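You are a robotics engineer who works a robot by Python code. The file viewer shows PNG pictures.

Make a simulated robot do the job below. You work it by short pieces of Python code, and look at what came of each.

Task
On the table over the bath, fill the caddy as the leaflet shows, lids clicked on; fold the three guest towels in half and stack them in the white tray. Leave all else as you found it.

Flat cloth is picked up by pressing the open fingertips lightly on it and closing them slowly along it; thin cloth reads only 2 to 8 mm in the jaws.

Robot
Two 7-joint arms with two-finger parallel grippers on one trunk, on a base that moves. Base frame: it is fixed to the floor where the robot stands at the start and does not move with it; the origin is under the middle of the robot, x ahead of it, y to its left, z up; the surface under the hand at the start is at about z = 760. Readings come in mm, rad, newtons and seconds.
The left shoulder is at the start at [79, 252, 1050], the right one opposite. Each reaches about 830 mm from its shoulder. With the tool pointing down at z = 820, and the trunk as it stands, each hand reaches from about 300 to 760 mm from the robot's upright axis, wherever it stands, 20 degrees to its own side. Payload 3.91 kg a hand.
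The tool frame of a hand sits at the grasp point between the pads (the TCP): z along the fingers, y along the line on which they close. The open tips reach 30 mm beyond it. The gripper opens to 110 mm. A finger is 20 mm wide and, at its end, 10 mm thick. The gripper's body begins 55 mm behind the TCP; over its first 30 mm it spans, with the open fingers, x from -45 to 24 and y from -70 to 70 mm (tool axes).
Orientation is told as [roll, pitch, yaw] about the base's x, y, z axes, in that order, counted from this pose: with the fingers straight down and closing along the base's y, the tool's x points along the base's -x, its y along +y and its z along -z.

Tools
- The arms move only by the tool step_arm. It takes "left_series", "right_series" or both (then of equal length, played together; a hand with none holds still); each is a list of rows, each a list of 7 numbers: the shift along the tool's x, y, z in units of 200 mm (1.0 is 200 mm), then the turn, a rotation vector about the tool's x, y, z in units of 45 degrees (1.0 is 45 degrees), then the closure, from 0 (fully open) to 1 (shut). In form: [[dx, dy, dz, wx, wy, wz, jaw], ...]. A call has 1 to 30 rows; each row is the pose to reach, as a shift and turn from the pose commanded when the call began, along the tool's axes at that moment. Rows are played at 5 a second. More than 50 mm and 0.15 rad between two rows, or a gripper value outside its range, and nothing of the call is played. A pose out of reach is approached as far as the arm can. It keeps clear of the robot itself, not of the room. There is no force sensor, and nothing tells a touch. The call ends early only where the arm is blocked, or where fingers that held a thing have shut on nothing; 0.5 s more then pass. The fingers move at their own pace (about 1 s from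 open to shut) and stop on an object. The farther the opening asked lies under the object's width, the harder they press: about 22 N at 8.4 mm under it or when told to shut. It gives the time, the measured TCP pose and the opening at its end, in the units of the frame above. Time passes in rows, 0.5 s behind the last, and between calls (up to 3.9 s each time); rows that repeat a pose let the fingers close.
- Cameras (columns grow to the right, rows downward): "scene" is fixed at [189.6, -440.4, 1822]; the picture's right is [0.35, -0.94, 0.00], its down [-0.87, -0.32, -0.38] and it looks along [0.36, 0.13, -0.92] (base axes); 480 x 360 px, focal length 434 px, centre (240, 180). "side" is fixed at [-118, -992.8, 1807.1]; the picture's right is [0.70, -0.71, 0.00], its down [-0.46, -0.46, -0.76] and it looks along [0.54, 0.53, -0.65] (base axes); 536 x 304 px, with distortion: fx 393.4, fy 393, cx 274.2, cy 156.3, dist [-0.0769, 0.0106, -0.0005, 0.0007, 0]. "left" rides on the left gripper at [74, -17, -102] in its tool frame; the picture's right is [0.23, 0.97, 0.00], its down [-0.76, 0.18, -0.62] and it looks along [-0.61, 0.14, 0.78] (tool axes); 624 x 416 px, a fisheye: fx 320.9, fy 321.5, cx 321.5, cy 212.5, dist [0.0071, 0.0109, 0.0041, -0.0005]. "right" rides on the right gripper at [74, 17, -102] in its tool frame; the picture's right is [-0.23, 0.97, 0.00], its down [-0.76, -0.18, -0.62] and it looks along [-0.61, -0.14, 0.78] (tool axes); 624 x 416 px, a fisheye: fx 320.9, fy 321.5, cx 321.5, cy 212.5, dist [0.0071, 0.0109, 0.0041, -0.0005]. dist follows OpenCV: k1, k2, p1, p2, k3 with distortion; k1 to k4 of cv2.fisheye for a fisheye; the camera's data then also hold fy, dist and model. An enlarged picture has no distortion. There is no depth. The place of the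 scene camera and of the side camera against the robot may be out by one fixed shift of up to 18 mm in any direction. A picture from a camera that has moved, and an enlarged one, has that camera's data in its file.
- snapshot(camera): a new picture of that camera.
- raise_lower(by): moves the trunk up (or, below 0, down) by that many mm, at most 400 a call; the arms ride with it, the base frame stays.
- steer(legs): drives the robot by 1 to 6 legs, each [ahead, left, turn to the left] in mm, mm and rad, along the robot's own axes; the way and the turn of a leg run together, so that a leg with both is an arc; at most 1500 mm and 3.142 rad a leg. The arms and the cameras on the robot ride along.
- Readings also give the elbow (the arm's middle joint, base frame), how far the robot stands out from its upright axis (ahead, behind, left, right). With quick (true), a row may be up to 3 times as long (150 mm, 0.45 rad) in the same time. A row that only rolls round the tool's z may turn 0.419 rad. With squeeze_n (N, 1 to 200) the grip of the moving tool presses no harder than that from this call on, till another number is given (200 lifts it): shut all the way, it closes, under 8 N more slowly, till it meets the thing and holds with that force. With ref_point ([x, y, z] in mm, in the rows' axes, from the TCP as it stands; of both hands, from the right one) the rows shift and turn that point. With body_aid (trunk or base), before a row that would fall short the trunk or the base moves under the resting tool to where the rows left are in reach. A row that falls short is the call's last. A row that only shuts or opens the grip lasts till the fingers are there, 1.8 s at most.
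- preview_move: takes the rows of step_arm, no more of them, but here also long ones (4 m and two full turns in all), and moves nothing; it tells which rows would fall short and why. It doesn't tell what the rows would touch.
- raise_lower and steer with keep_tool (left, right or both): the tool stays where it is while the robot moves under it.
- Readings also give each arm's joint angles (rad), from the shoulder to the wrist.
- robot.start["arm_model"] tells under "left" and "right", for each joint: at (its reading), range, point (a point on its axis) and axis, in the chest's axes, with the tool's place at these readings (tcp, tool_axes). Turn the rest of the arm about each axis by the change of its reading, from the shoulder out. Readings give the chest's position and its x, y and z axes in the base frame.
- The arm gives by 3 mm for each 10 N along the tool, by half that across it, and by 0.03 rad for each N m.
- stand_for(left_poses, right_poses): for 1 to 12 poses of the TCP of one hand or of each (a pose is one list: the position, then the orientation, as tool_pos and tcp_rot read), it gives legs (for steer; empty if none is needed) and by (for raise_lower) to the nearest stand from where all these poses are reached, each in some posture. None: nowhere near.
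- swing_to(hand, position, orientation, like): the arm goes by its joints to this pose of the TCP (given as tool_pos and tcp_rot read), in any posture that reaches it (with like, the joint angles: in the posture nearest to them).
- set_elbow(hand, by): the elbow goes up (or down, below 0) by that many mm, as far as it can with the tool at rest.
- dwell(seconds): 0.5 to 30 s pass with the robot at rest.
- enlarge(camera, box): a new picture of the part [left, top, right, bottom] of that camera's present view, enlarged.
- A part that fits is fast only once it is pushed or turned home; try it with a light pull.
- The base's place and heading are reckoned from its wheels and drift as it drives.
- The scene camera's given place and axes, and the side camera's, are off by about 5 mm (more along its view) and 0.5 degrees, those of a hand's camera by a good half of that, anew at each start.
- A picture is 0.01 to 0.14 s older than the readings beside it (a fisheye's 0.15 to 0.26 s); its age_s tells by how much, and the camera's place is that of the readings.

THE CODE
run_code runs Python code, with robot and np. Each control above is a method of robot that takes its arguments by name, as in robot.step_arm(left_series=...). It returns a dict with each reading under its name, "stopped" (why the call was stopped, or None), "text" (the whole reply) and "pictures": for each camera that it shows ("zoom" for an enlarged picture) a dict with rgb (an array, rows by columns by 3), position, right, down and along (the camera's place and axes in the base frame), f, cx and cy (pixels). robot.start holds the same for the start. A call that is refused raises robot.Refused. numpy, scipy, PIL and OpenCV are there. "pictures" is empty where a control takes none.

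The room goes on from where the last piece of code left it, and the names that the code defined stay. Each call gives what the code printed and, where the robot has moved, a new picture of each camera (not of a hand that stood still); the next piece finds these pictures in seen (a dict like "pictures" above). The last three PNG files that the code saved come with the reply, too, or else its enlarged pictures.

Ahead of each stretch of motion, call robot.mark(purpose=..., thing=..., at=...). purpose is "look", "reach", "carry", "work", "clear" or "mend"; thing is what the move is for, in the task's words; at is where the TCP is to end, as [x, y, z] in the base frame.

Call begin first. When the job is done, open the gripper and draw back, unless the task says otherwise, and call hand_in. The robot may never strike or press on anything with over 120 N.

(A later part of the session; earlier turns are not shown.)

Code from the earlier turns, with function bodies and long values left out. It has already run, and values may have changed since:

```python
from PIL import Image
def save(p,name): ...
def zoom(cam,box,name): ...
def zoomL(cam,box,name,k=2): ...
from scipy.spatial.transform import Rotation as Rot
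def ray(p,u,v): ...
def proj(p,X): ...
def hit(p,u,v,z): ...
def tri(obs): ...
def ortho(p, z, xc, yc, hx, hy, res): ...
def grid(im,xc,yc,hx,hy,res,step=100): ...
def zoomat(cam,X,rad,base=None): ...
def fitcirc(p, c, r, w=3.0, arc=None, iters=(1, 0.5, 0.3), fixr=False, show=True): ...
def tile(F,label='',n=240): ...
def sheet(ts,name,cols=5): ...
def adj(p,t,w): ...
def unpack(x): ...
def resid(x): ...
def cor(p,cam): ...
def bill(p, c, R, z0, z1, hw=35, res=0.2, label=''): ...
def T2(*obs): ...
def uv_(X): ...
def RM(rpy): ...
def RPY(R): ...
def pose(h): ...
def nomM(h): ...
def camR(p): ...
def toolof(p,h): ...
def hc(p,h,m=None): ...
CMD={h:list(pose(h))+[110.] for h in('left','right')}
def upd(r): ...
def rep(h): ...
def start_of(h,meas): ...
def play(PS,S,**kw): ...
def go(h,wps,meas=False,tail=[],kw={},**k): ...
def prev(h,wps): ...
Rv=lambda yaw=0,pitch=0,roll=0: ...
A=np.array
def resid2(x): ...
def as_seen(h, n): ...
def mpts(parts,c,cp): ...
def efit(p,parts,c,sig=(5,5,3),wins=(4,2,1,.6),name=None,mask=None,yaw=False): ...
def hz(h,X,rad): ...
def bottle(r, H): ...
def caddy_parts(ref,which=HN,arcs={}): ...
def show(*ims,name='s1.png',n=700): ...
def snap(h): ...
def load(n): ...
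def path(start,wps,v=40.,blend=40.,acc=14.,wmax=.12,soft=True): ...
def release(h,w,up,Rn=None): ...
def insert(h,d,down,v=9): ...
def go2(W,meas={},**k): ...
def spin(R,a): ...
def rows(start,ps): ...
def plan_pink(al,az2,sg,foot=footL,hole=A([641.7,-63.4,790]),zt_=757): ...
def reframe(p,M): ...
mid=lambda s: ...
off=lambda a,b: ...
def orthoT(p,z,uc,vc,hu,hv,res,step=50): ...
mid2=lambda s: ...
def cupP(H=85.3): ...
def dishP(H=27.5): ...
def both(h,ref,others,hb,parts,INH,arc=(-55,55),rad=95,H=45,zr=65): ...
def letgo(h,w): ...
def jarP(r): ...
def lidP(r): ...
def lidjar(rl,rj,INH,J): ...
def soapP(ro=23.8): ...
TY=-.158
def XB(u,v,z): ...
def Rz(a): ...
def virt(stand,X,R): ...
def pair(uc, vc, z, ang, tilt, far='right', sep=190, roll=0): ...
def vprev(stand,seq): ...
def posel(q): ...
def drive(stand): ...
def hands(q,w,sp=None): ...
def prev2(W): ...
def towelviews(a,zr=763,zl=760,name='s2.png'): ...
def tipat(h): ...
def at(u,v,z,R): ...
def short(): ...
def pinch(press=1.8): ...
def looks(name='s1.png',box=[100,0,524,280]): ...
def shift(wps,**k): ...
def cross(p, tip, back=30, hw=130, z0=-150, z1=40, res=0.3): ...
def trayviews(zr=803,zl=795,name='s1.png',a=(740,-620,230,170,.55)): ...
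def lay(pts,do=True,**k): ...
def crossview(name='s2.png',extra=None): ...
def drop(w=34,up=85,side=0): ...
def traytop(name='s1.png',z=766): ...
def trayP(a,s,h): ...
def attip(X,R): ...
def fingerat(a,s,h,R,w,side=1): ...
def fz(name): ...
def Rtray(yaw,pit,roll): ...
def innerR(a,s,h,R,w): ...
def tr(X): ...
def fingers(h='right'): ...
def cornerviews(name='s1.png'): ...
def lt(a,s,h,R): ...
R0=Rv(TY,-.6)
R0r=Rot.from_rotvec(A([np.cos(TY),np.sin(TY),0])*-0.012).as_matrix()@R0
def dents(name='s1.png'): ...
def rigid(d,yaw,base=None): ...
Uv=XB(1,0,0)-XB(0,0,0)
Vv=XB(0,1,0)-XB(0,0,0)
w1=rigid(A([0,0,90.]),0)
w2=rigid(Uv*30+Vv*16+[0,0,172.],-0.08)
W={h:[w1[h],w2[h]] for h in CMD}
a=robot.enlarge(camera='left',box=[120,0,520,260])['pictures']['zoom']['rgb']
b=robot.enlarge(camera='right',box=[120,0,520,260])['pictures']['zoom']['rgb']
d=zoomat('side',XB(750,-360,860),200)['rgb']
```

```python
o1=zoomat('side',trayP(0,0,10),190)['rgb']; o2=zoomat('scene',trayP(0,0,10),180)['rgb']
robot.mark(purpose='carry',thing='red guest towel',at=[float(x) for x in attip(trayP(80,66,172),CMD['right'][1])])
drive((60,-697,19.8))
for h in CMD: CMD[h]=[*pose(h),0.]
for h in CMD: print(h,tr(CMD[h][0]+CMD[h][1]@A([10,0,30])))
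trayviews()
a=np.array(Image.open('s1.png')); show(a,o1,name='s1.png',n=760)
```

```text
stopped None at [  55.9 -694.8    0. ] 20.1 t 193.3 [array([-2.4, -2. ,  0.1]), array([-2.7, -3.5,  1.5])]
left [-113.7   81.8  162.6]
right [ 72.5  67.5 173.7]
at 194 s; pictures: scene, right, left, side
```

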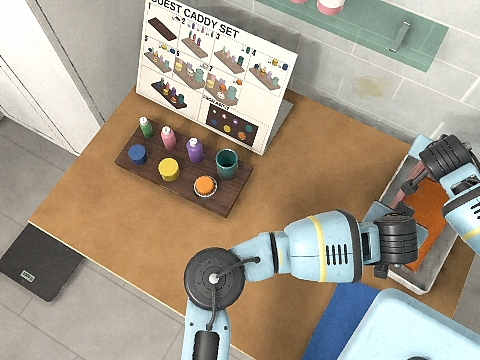

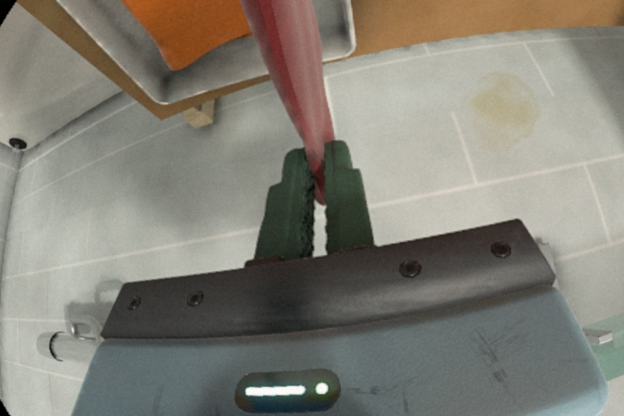

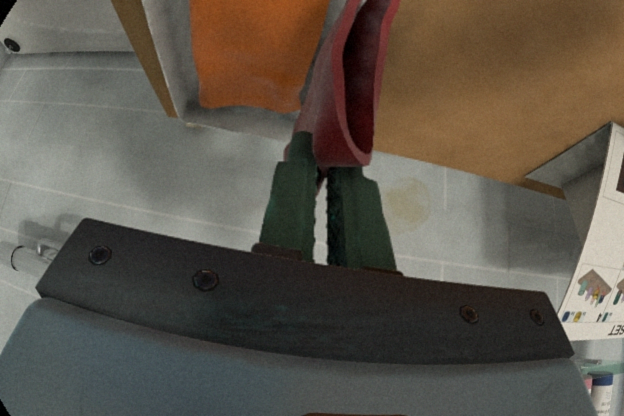

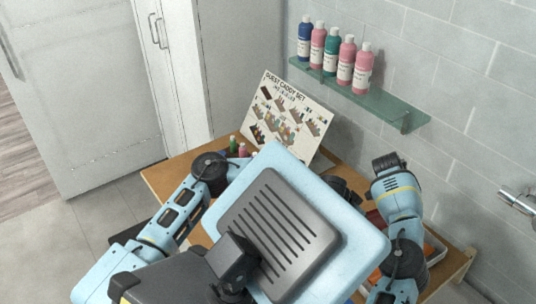

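```python
traytop(name='s3.png',z=772)
a=np.array(Image.open('s3.png')); show(a,name='s1.png',n=800)
lay([(84,66,166),(84,64,126),(84,36,110),(84,-40,32),(84,-52,24)],do=False)
show(o1,o2,name='s2.png',n=700)
```

```text
every row is in reach
at 195 s; pictures: scene, side, s3.png, s1.png
```

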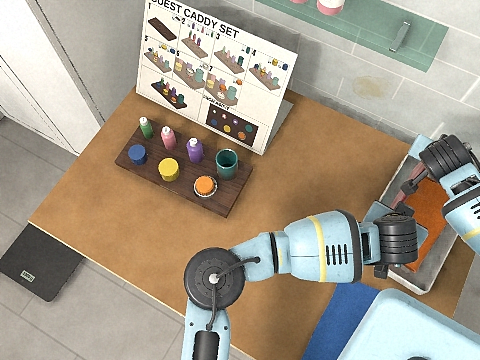

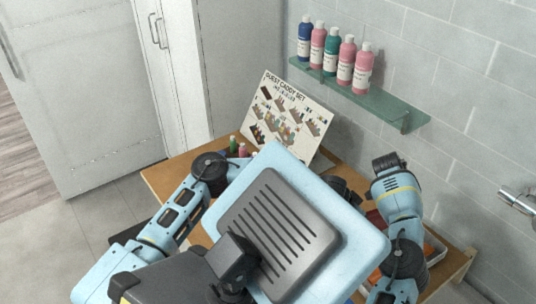

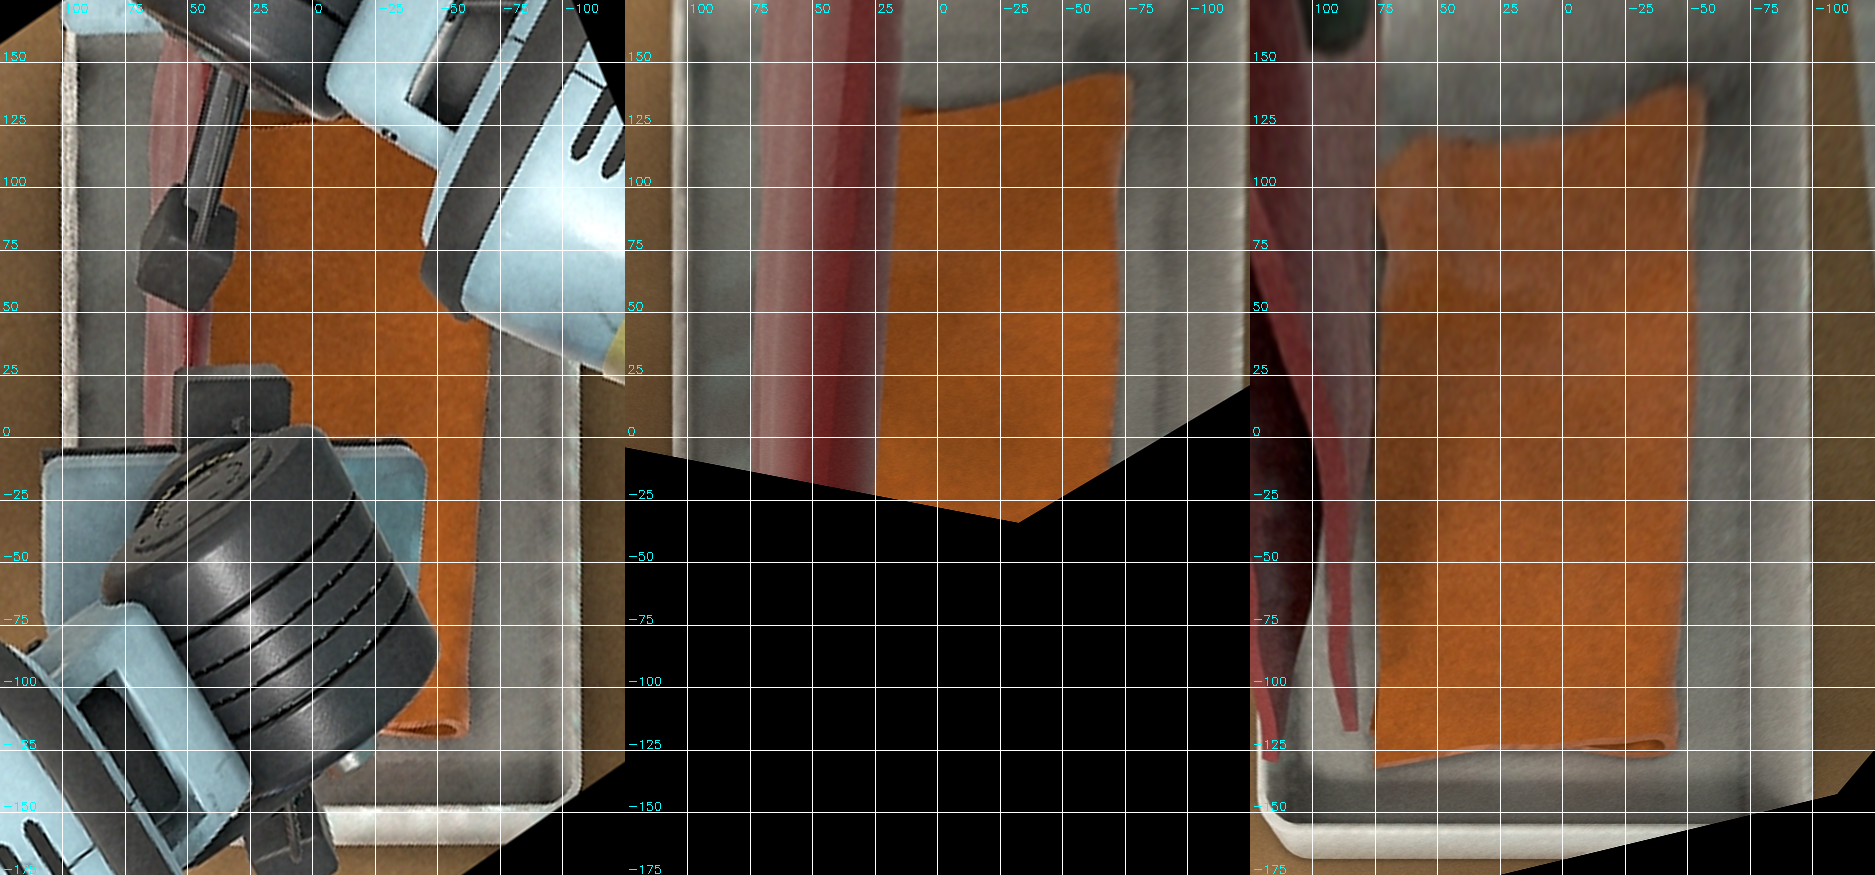

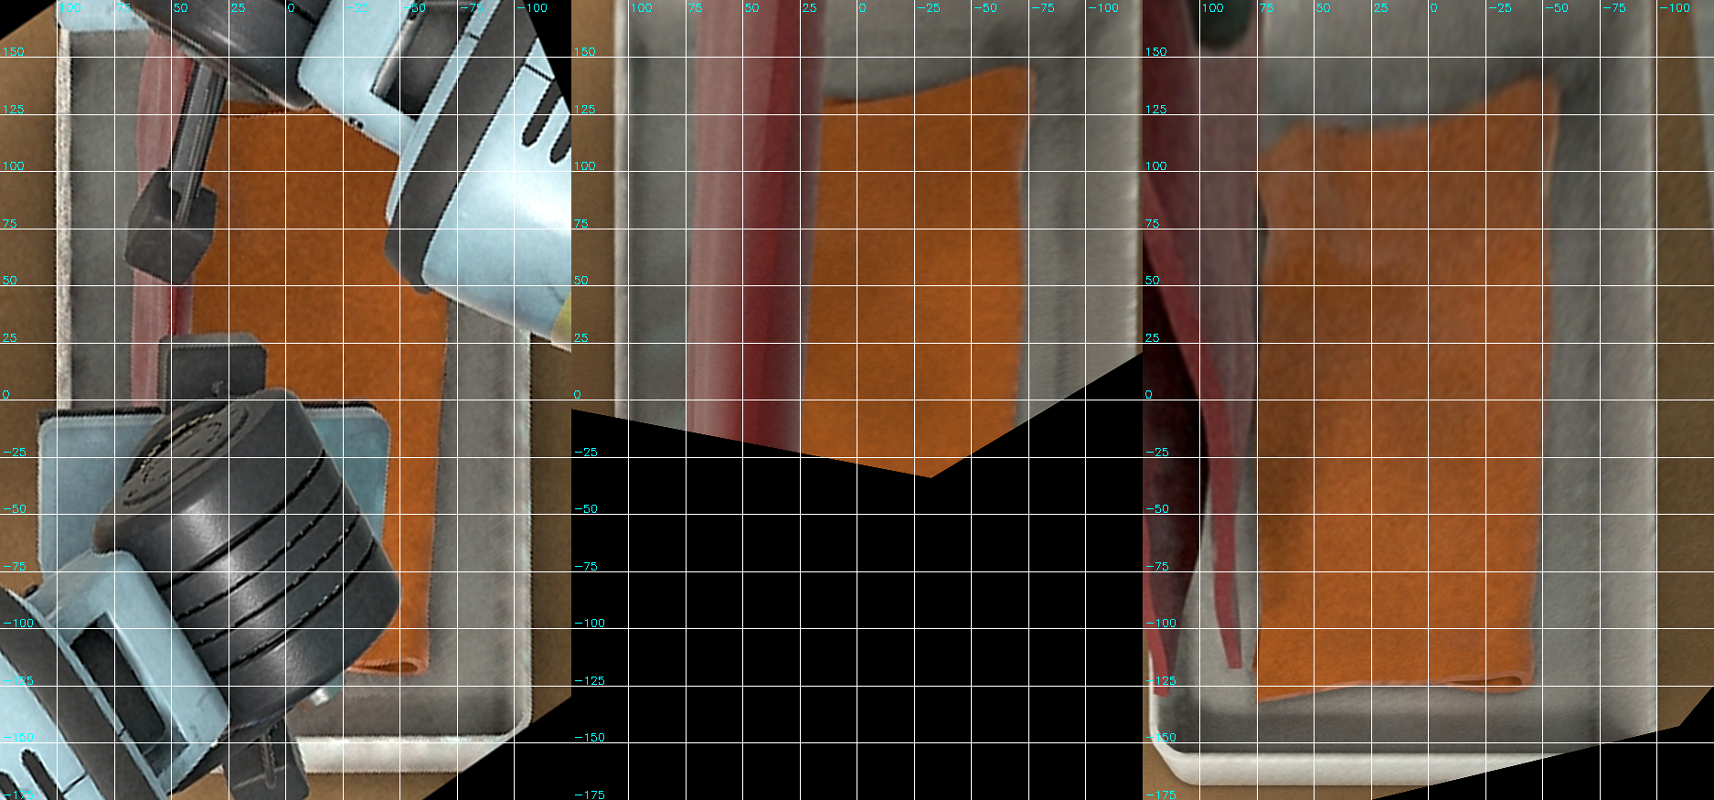

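View /workdir/runs/start0/s2.png

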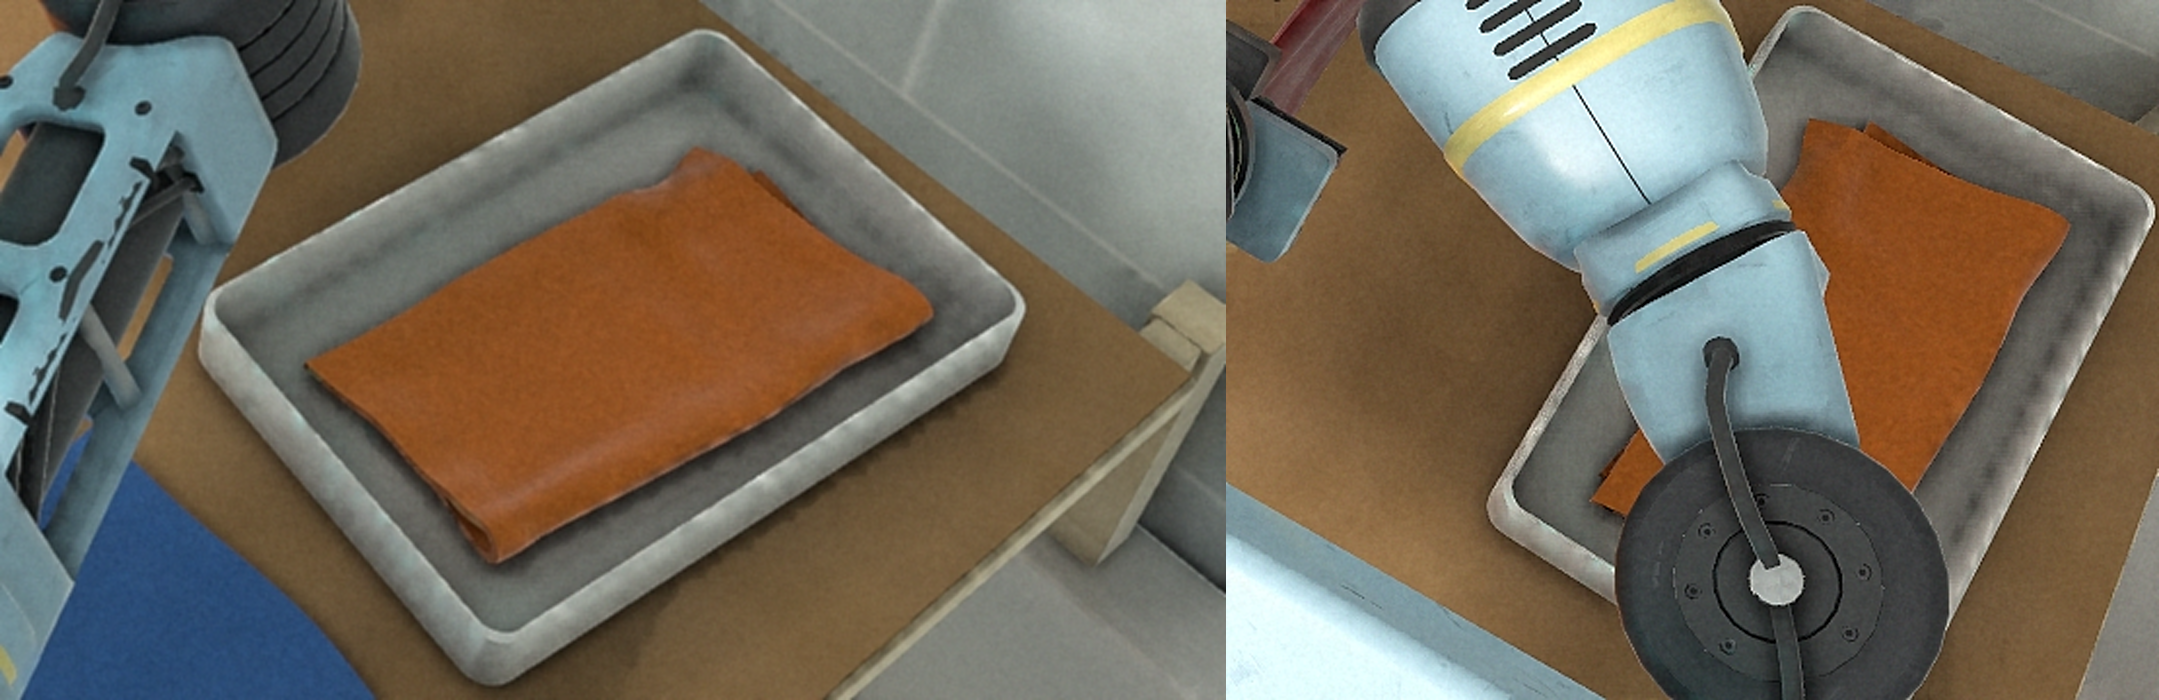

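```python
lay([(91,66,160),(91,66,126),(91,42,108),(91,-34,36),(91,-46,28)],do=False)
robot.mark(purpose='carry',thing='red guest towel',at=[float(x) for x in attip(trayP(91,-46,28),CMD['right'][1])])
lay([(91,66,158),(91,66,126,14),(91,40,107,12)],v=24,acc=8,blend=12)
a=robot.enlarge(camera='left',box=[200,0,560,220])['pictures']['zoom']['rgb']
b=robot.enlarge(camera='right',box=[140,0,500,220])['pictures']['zoom']['rgb']
traytop(name='s2.png',z=778); show(a,b,name='s1.png',n=700)
```

```text
every row is in reach
left [ 574.1 -657.   892.8] [0.0, -0.6, -0.234] w 7.0 elbow [ 306.  -372.  1079.1] q [2.24, 0.08, -1.71, 1.39, -1.96, 1.1, -2.12]
right [ 750.3 -717.7  904. ] [-0.023, -0.6, -0.22] w 7.8 elbow [ 402.9 -876.8 1086.2] q [2.28, 0.13, -1.93, 0.73, 1.37, -1.16, 1.12]
left tip [ 679.  -559.1  862.4] short [ 0.5 -0.5 -0. ] w 7.0
right tip [ 862.5 -591.9  873.6] short [-0.1 -1.   0.1] w 7.8
at 197 s; pictures: scene, right, left, side, s2.png, s1.png
```

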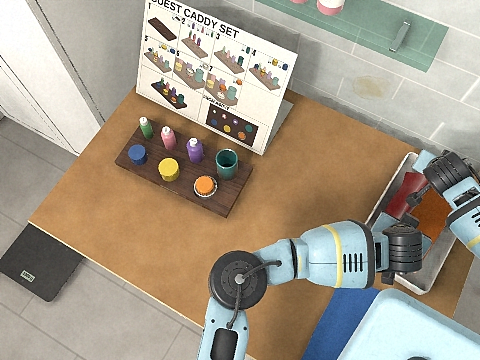

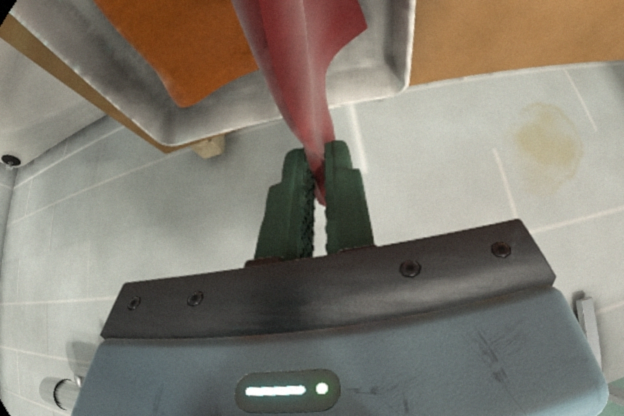

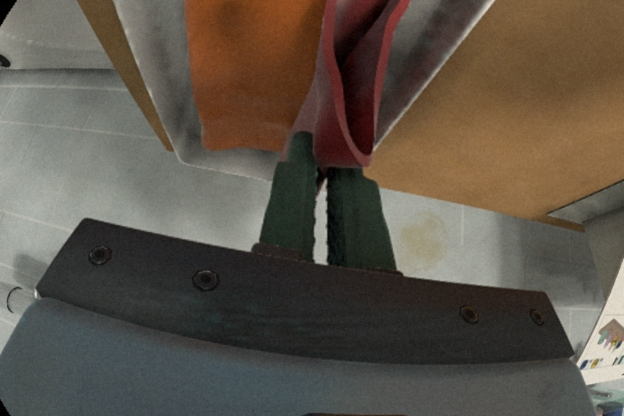

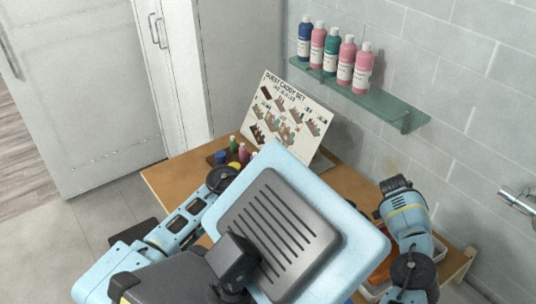

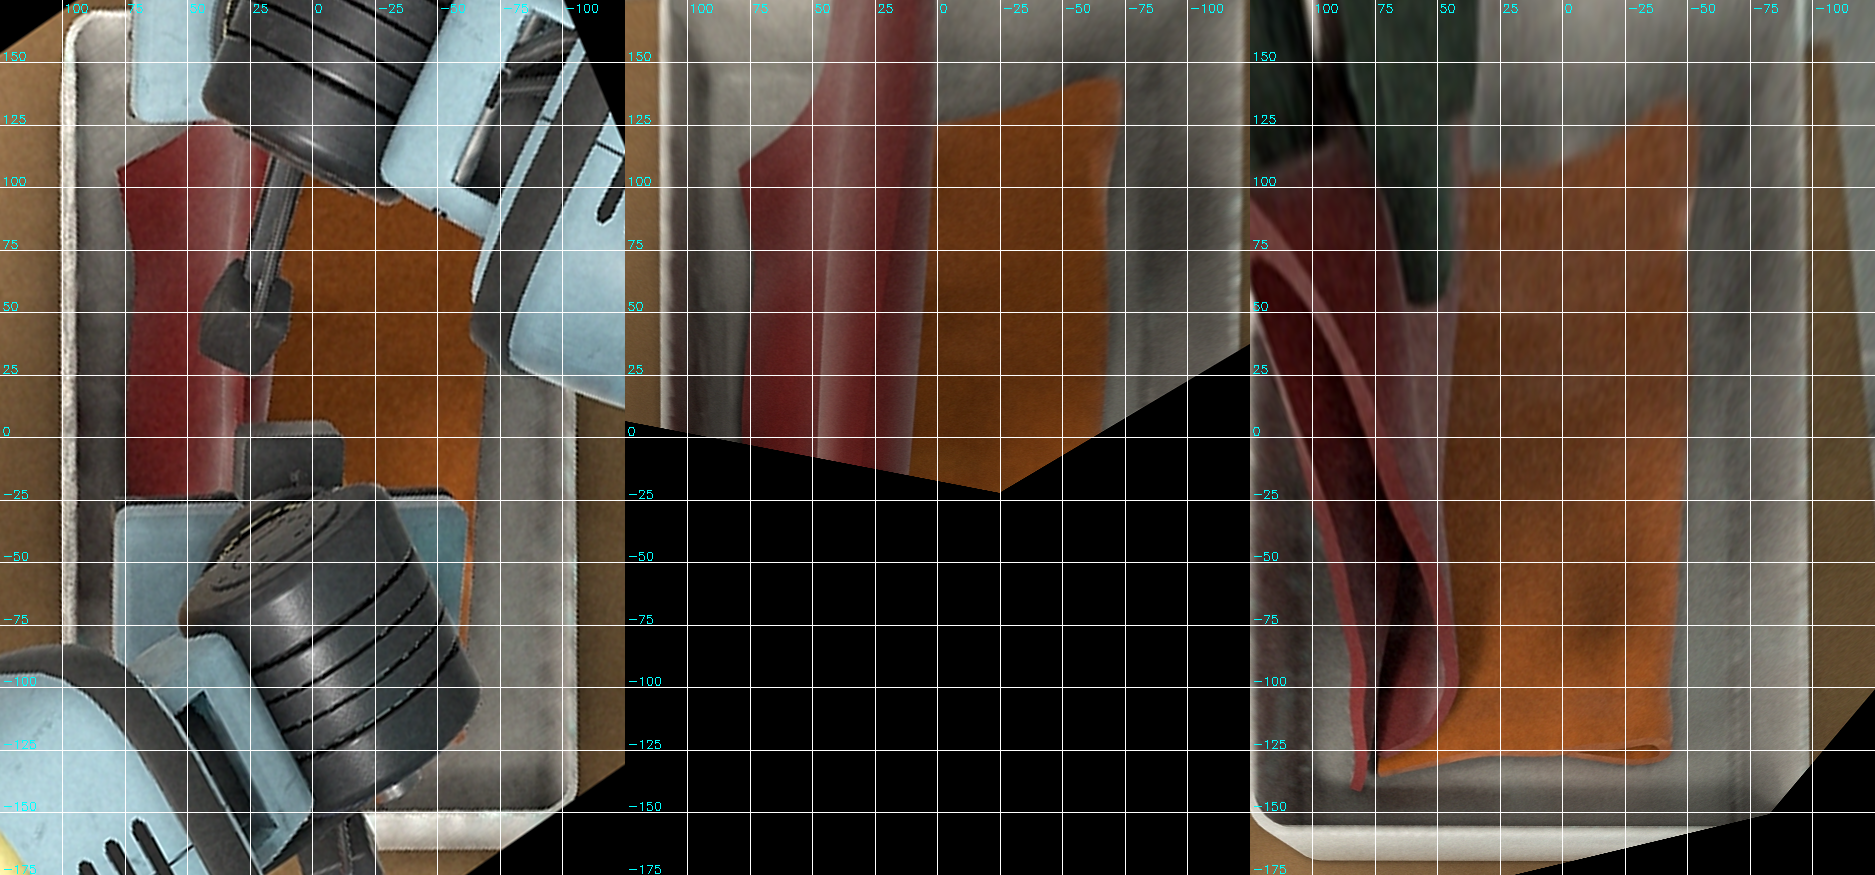

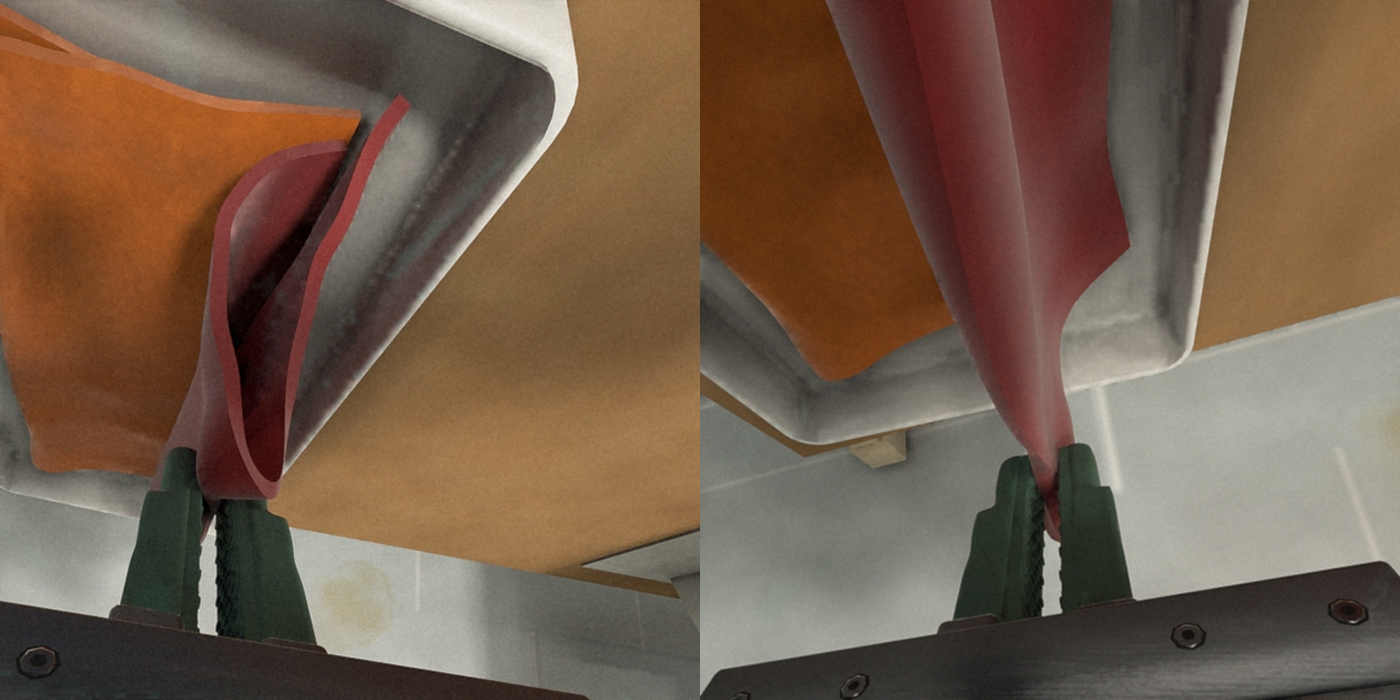

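```python
lay([(91,12,100),(91,-8,86)],v=12,acc=8,blend=8)
a=robot.enlarge(camera='left',box=[200,0,560,220])['pictures']['zoom']['rgb']
b=robot.enlarge(camera='right',box=[140,0,500,220])['pictures']['zoom']['rgb']
traytop(name='s2.png',z=778); show(a,b,name='s1.png',n=700)
```

```text
left [ 561.9 -703.3  871.8] [0.002, -0.602, -0.236] w 7.0 elbow [ 311.1 -410.1 1067.9] q [2.21, -0.04, -1.73, 1.34, -2.0, 1.11, -2.04]
right [ 738.5 -763.4  882.9] [-0.024, -0.6, -0.218] w 7.8 elbow [ 404.8 -935.2 1094. ] q [2.31, 0.3, -1.99, 0.99, 1.33, -1.12, 1.23]
left tip [ 674.3 -606.8  841.4] short [ 0.4 -0.3 -0. ] w 7.0
right tip [ 858.  -638.9  852.5] short [ 0.2 -0.2 -0. ] w 7.8
at 199 s; pictures: scene, right, left, side, s2.png, s1.png
```

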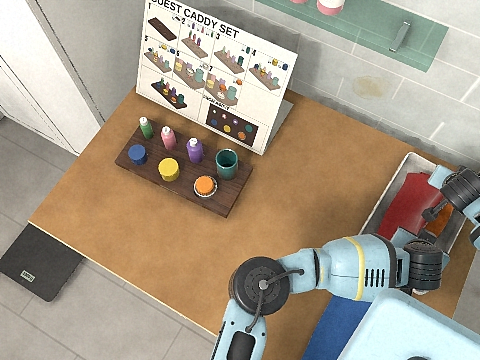

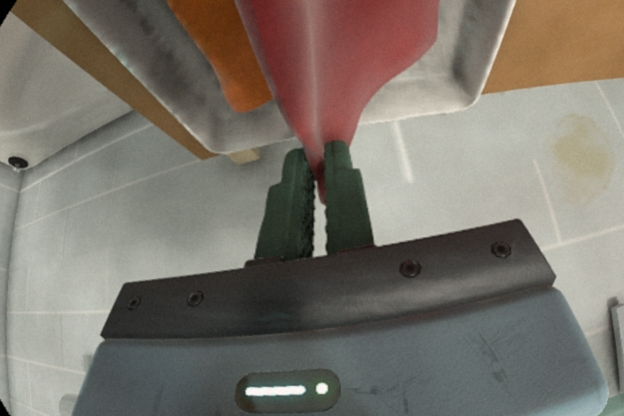

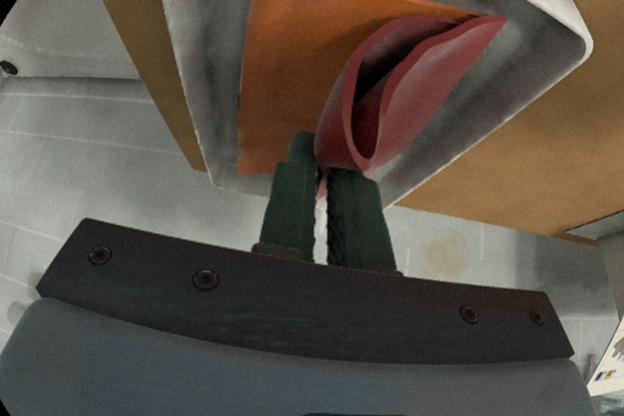

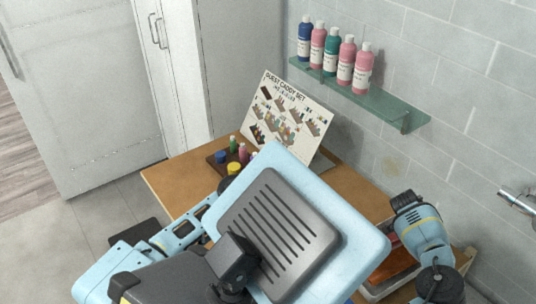

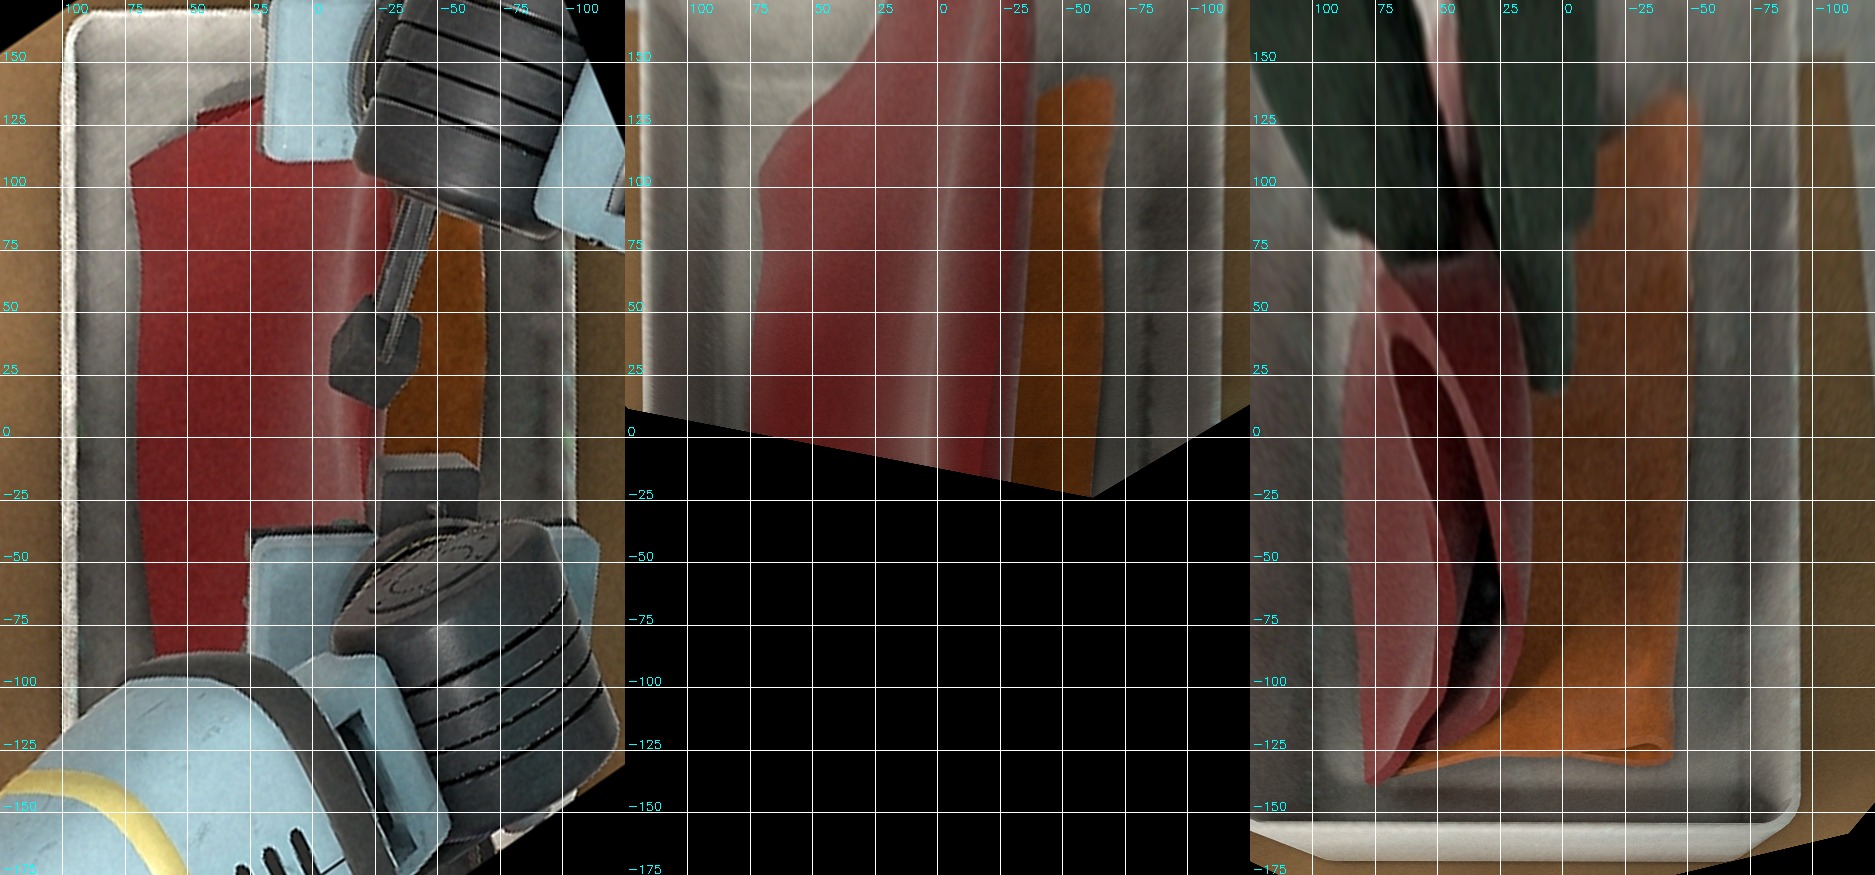

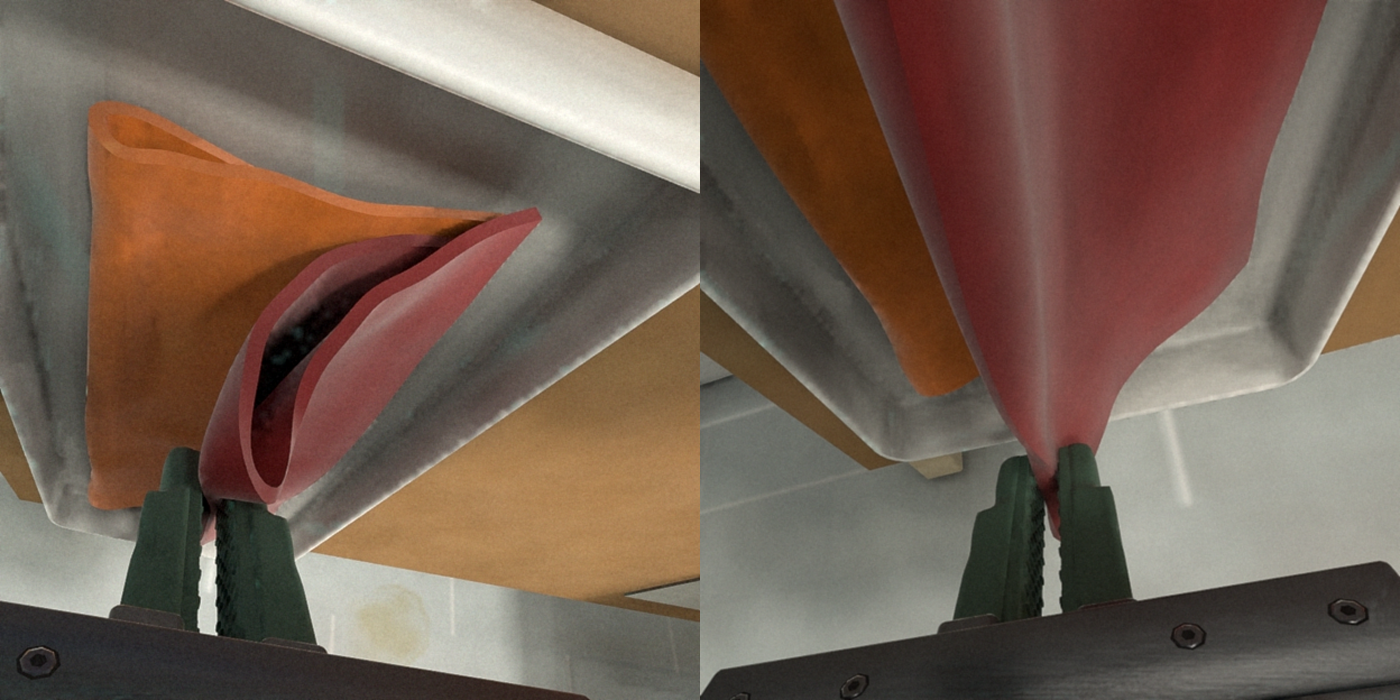

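```python
lay([(91,-26,70),(91,-40,54)],v=10,acc=8,blend=8)
def stackviews():
    a=robot.enlarge(camera='left',box=[200,0,560,220])['pictures']['zoom']['rgb']
    b=zoomat('scene',trayP(90,40,20),70)['rgb']
    traytop(name='s2.png',z=780); show(a,b,name='s1.png',n=700)
stackviews()
```

```text
left [ 553.4 -734.1  839.6] [0.002, -0.602, -0.236] w 7.0 elbow [ 312.  -437.9 1050. ] q [2.16, -0.12, -1.76, 1.28, -2.06, 1.09, -1.99]
right [ 730.1 -795.1  851. ] [-0.019, -0.599, -0.222] w 4.6 elbow [ 404.2 -967.2 1085.9] q [2.3, 0.39, -2.03, 1.1, 1.28, -1.06, 1.3]
left tip [ 670.7 -638.5  809.2] short [-0.1 -0.1 -0.2] w 7.0
right tip [ 854.7 -671.4  820.6] short [-0.2 -0.9  0.1] w 4.6
at 201 s; pictures: scene, right, left, side, s2.png, s1.png
```

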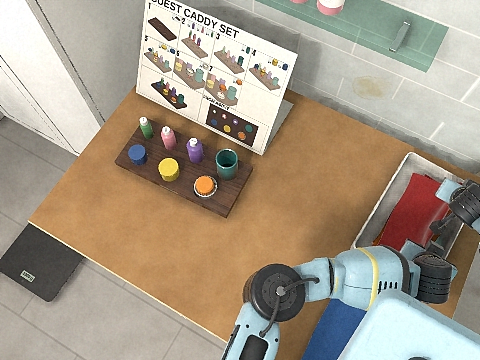

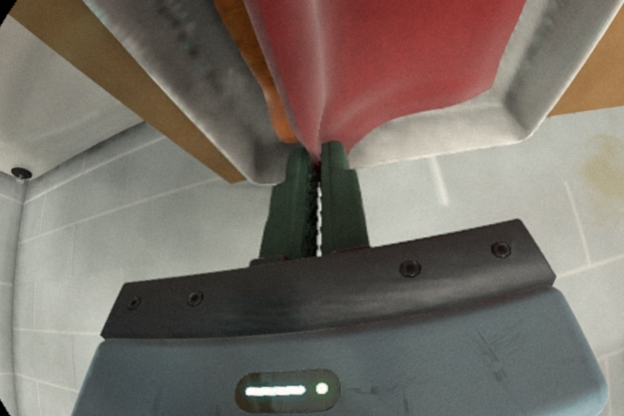

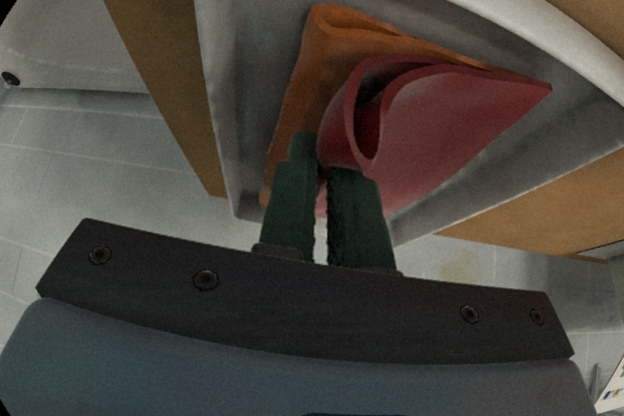

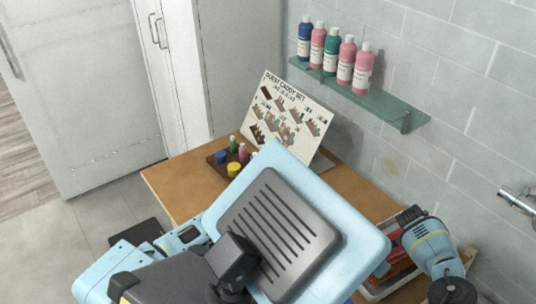

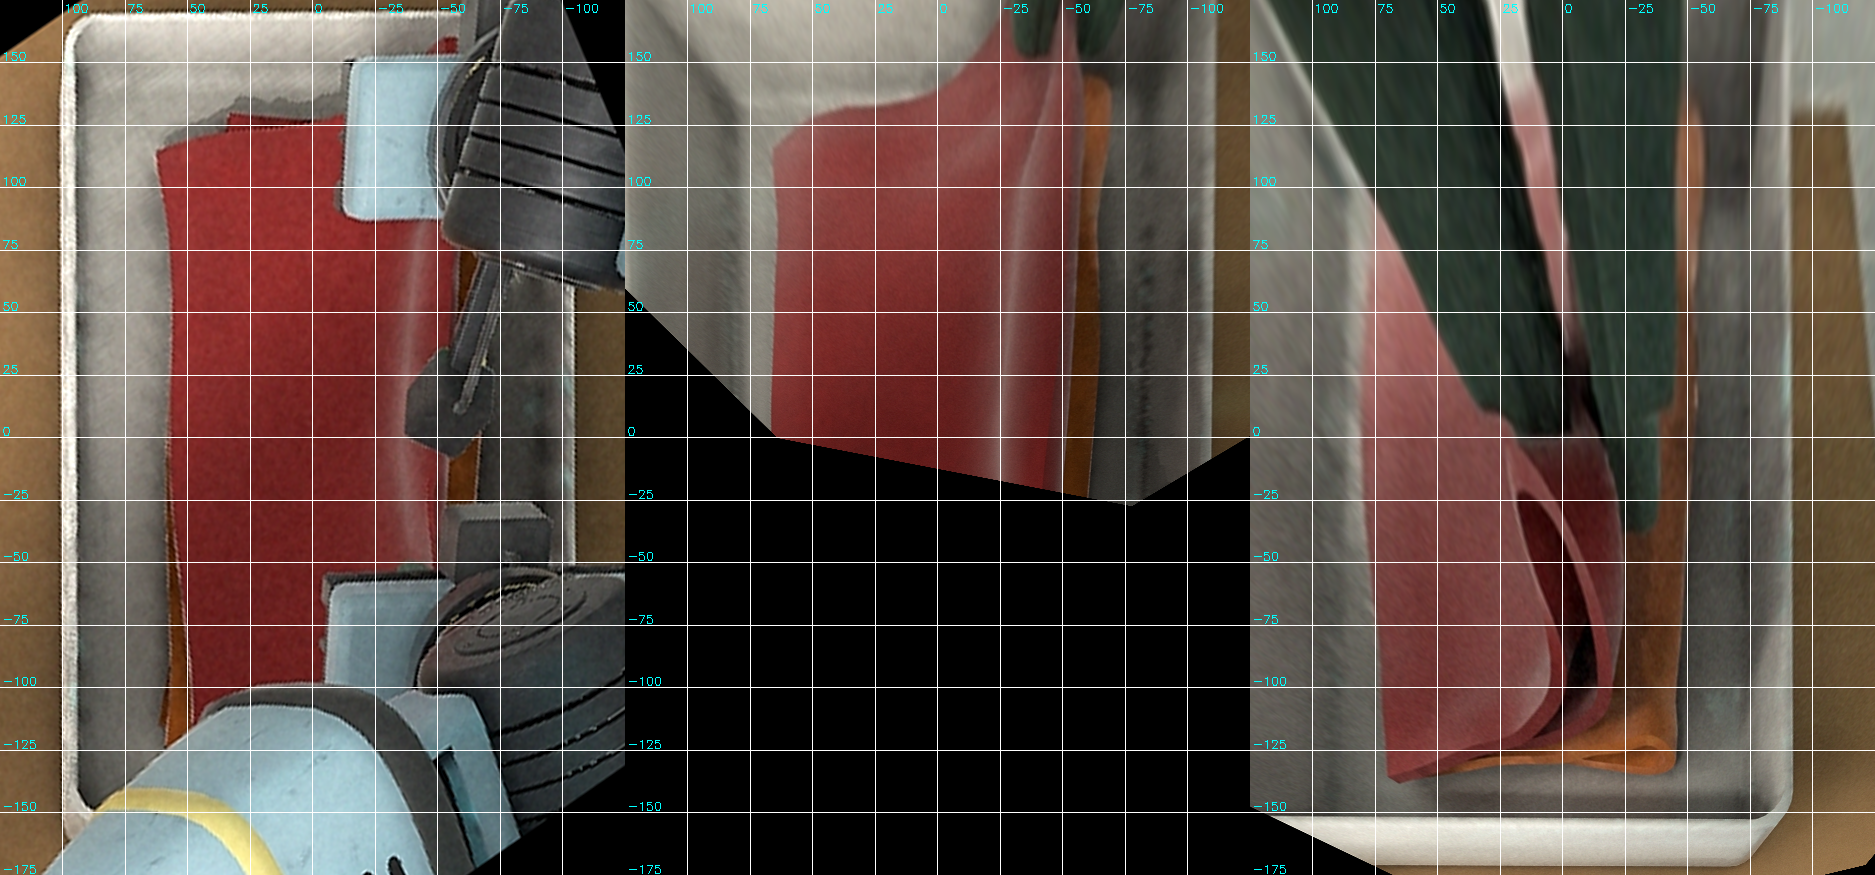

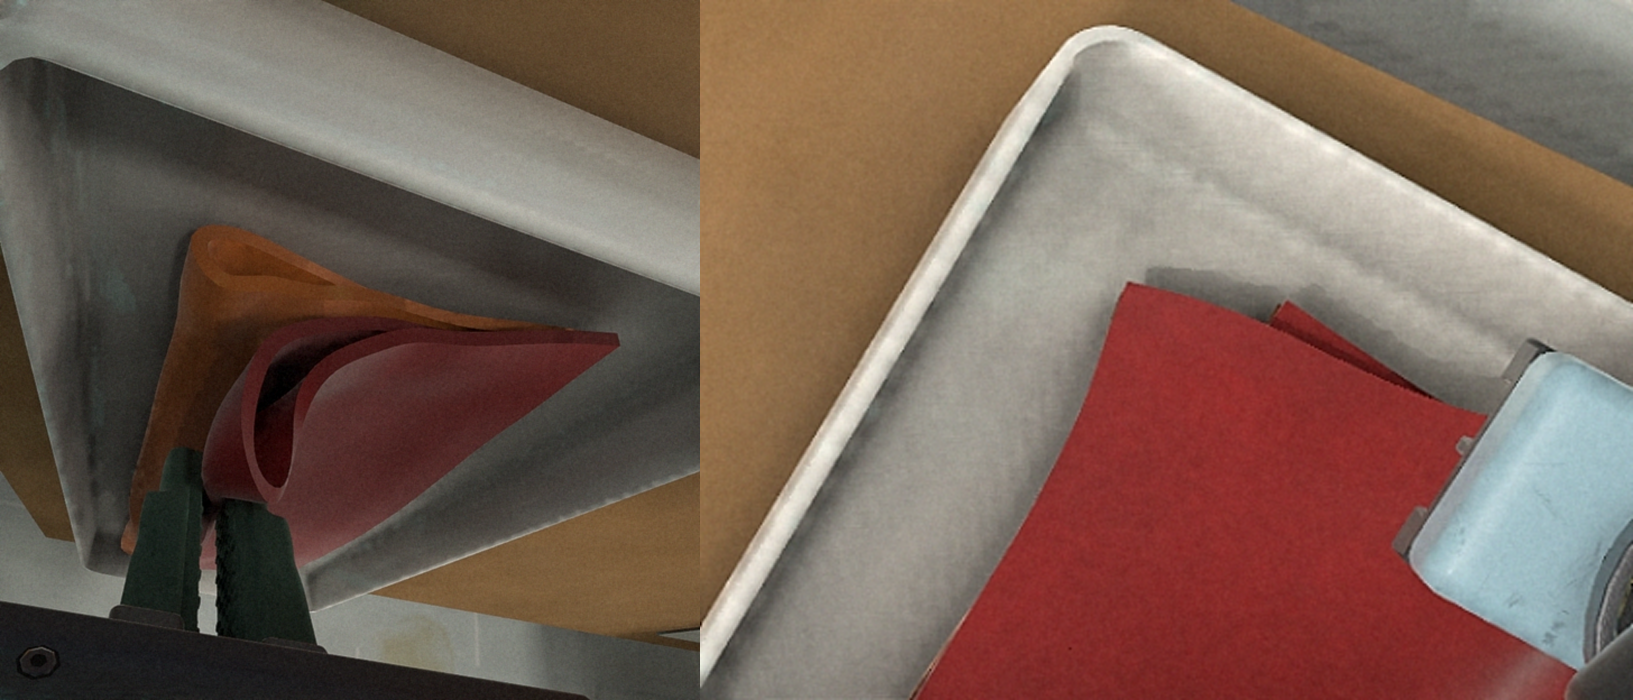

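```python
a=robot.enlarge(camera='right',box=[250,100,390,240])['pictures']['zoom']['rgb']
b=robot.enlarge(camera='left',box=[400,30,570,130])['pictures']['zoom']['rgb']
c=zoomat('side',trayP(0,0,30),170)['rgb']
show(a,b,c,name='s1.png',n=640)
```

```text
at 201 s; pictures: none, as the robot has not moved
```

View /workdir/runs/start0/s1.png

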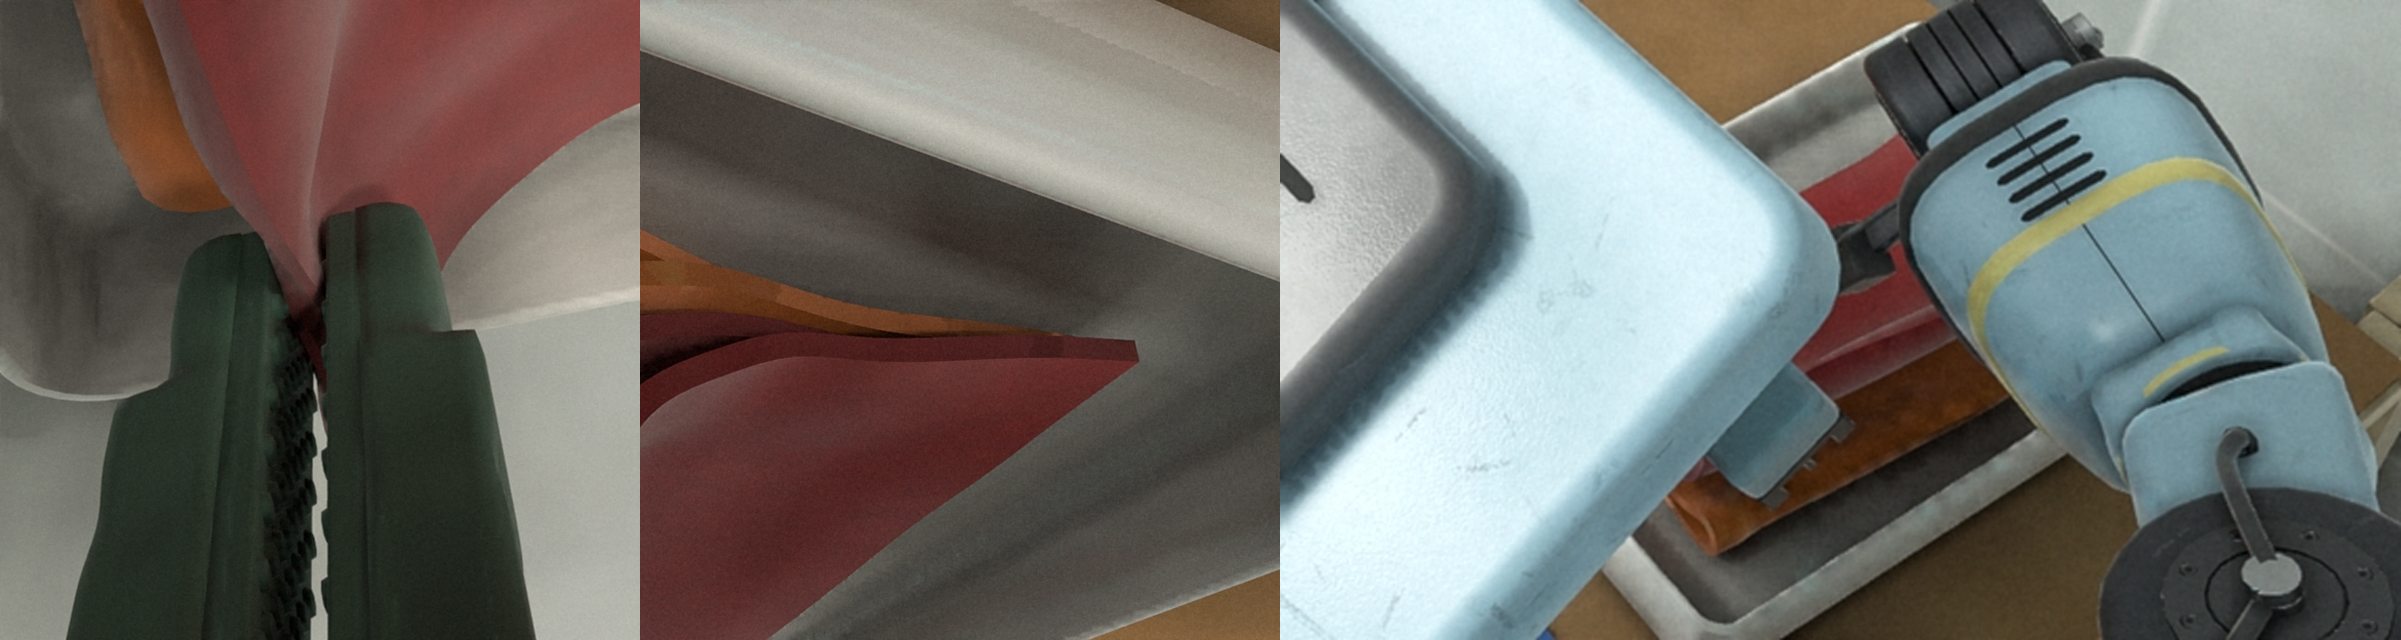

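```python
robot.mark(purpose='mend',thing='red guest towel',at=[float(x) for x in attip(trayP(91,62,146),CMD['right'][1])])
lay([(91,-10,80),(91,36,122),(91,62,146)],v=22,acc=8,blend=15)
def hangviews():
    a=robot.enlarge(camera='left',box=[230,0,480,190])['pictures']['zoom']['rgb']
    b=robot.enlarge(camera='right',box=[200,0,450,190])['pictures']['zoom']['rgb']
    c=zoomat('scene',trayP(90,60,50),90)['rgb']
    traytop(name='s2.png',z=780); show(a,b,c,name='s1.png',n=640)
hangviews()
```

```text
left [ 579.5 -635.4  932. ] [0.0, -0.602, -0.234] w 7.0 elbow [ 300.  -355.8 1098. ] q [2.29, 0.13, -1.66, 1.4, -1.89, 1.14, -2.19]
right [ 755.1 -696.3  942.8] [-0.021, -0.6, -0.222] w 4.6 elbow [ 393.  -838.  1093.8] q [2.3, 0.01, -1.88, 0.52, 1.41, -1.22, 1.0]
left tip [ 681.  -537.   901.6] short [ 0.4 -0.2  0.2] w 7.0
right tip [ 863.9 -570.   912.4] short [-0.8 -0.9 -0.1] w 4.6
at 205 s; pictures: scene, right, left, side, s2.png
```

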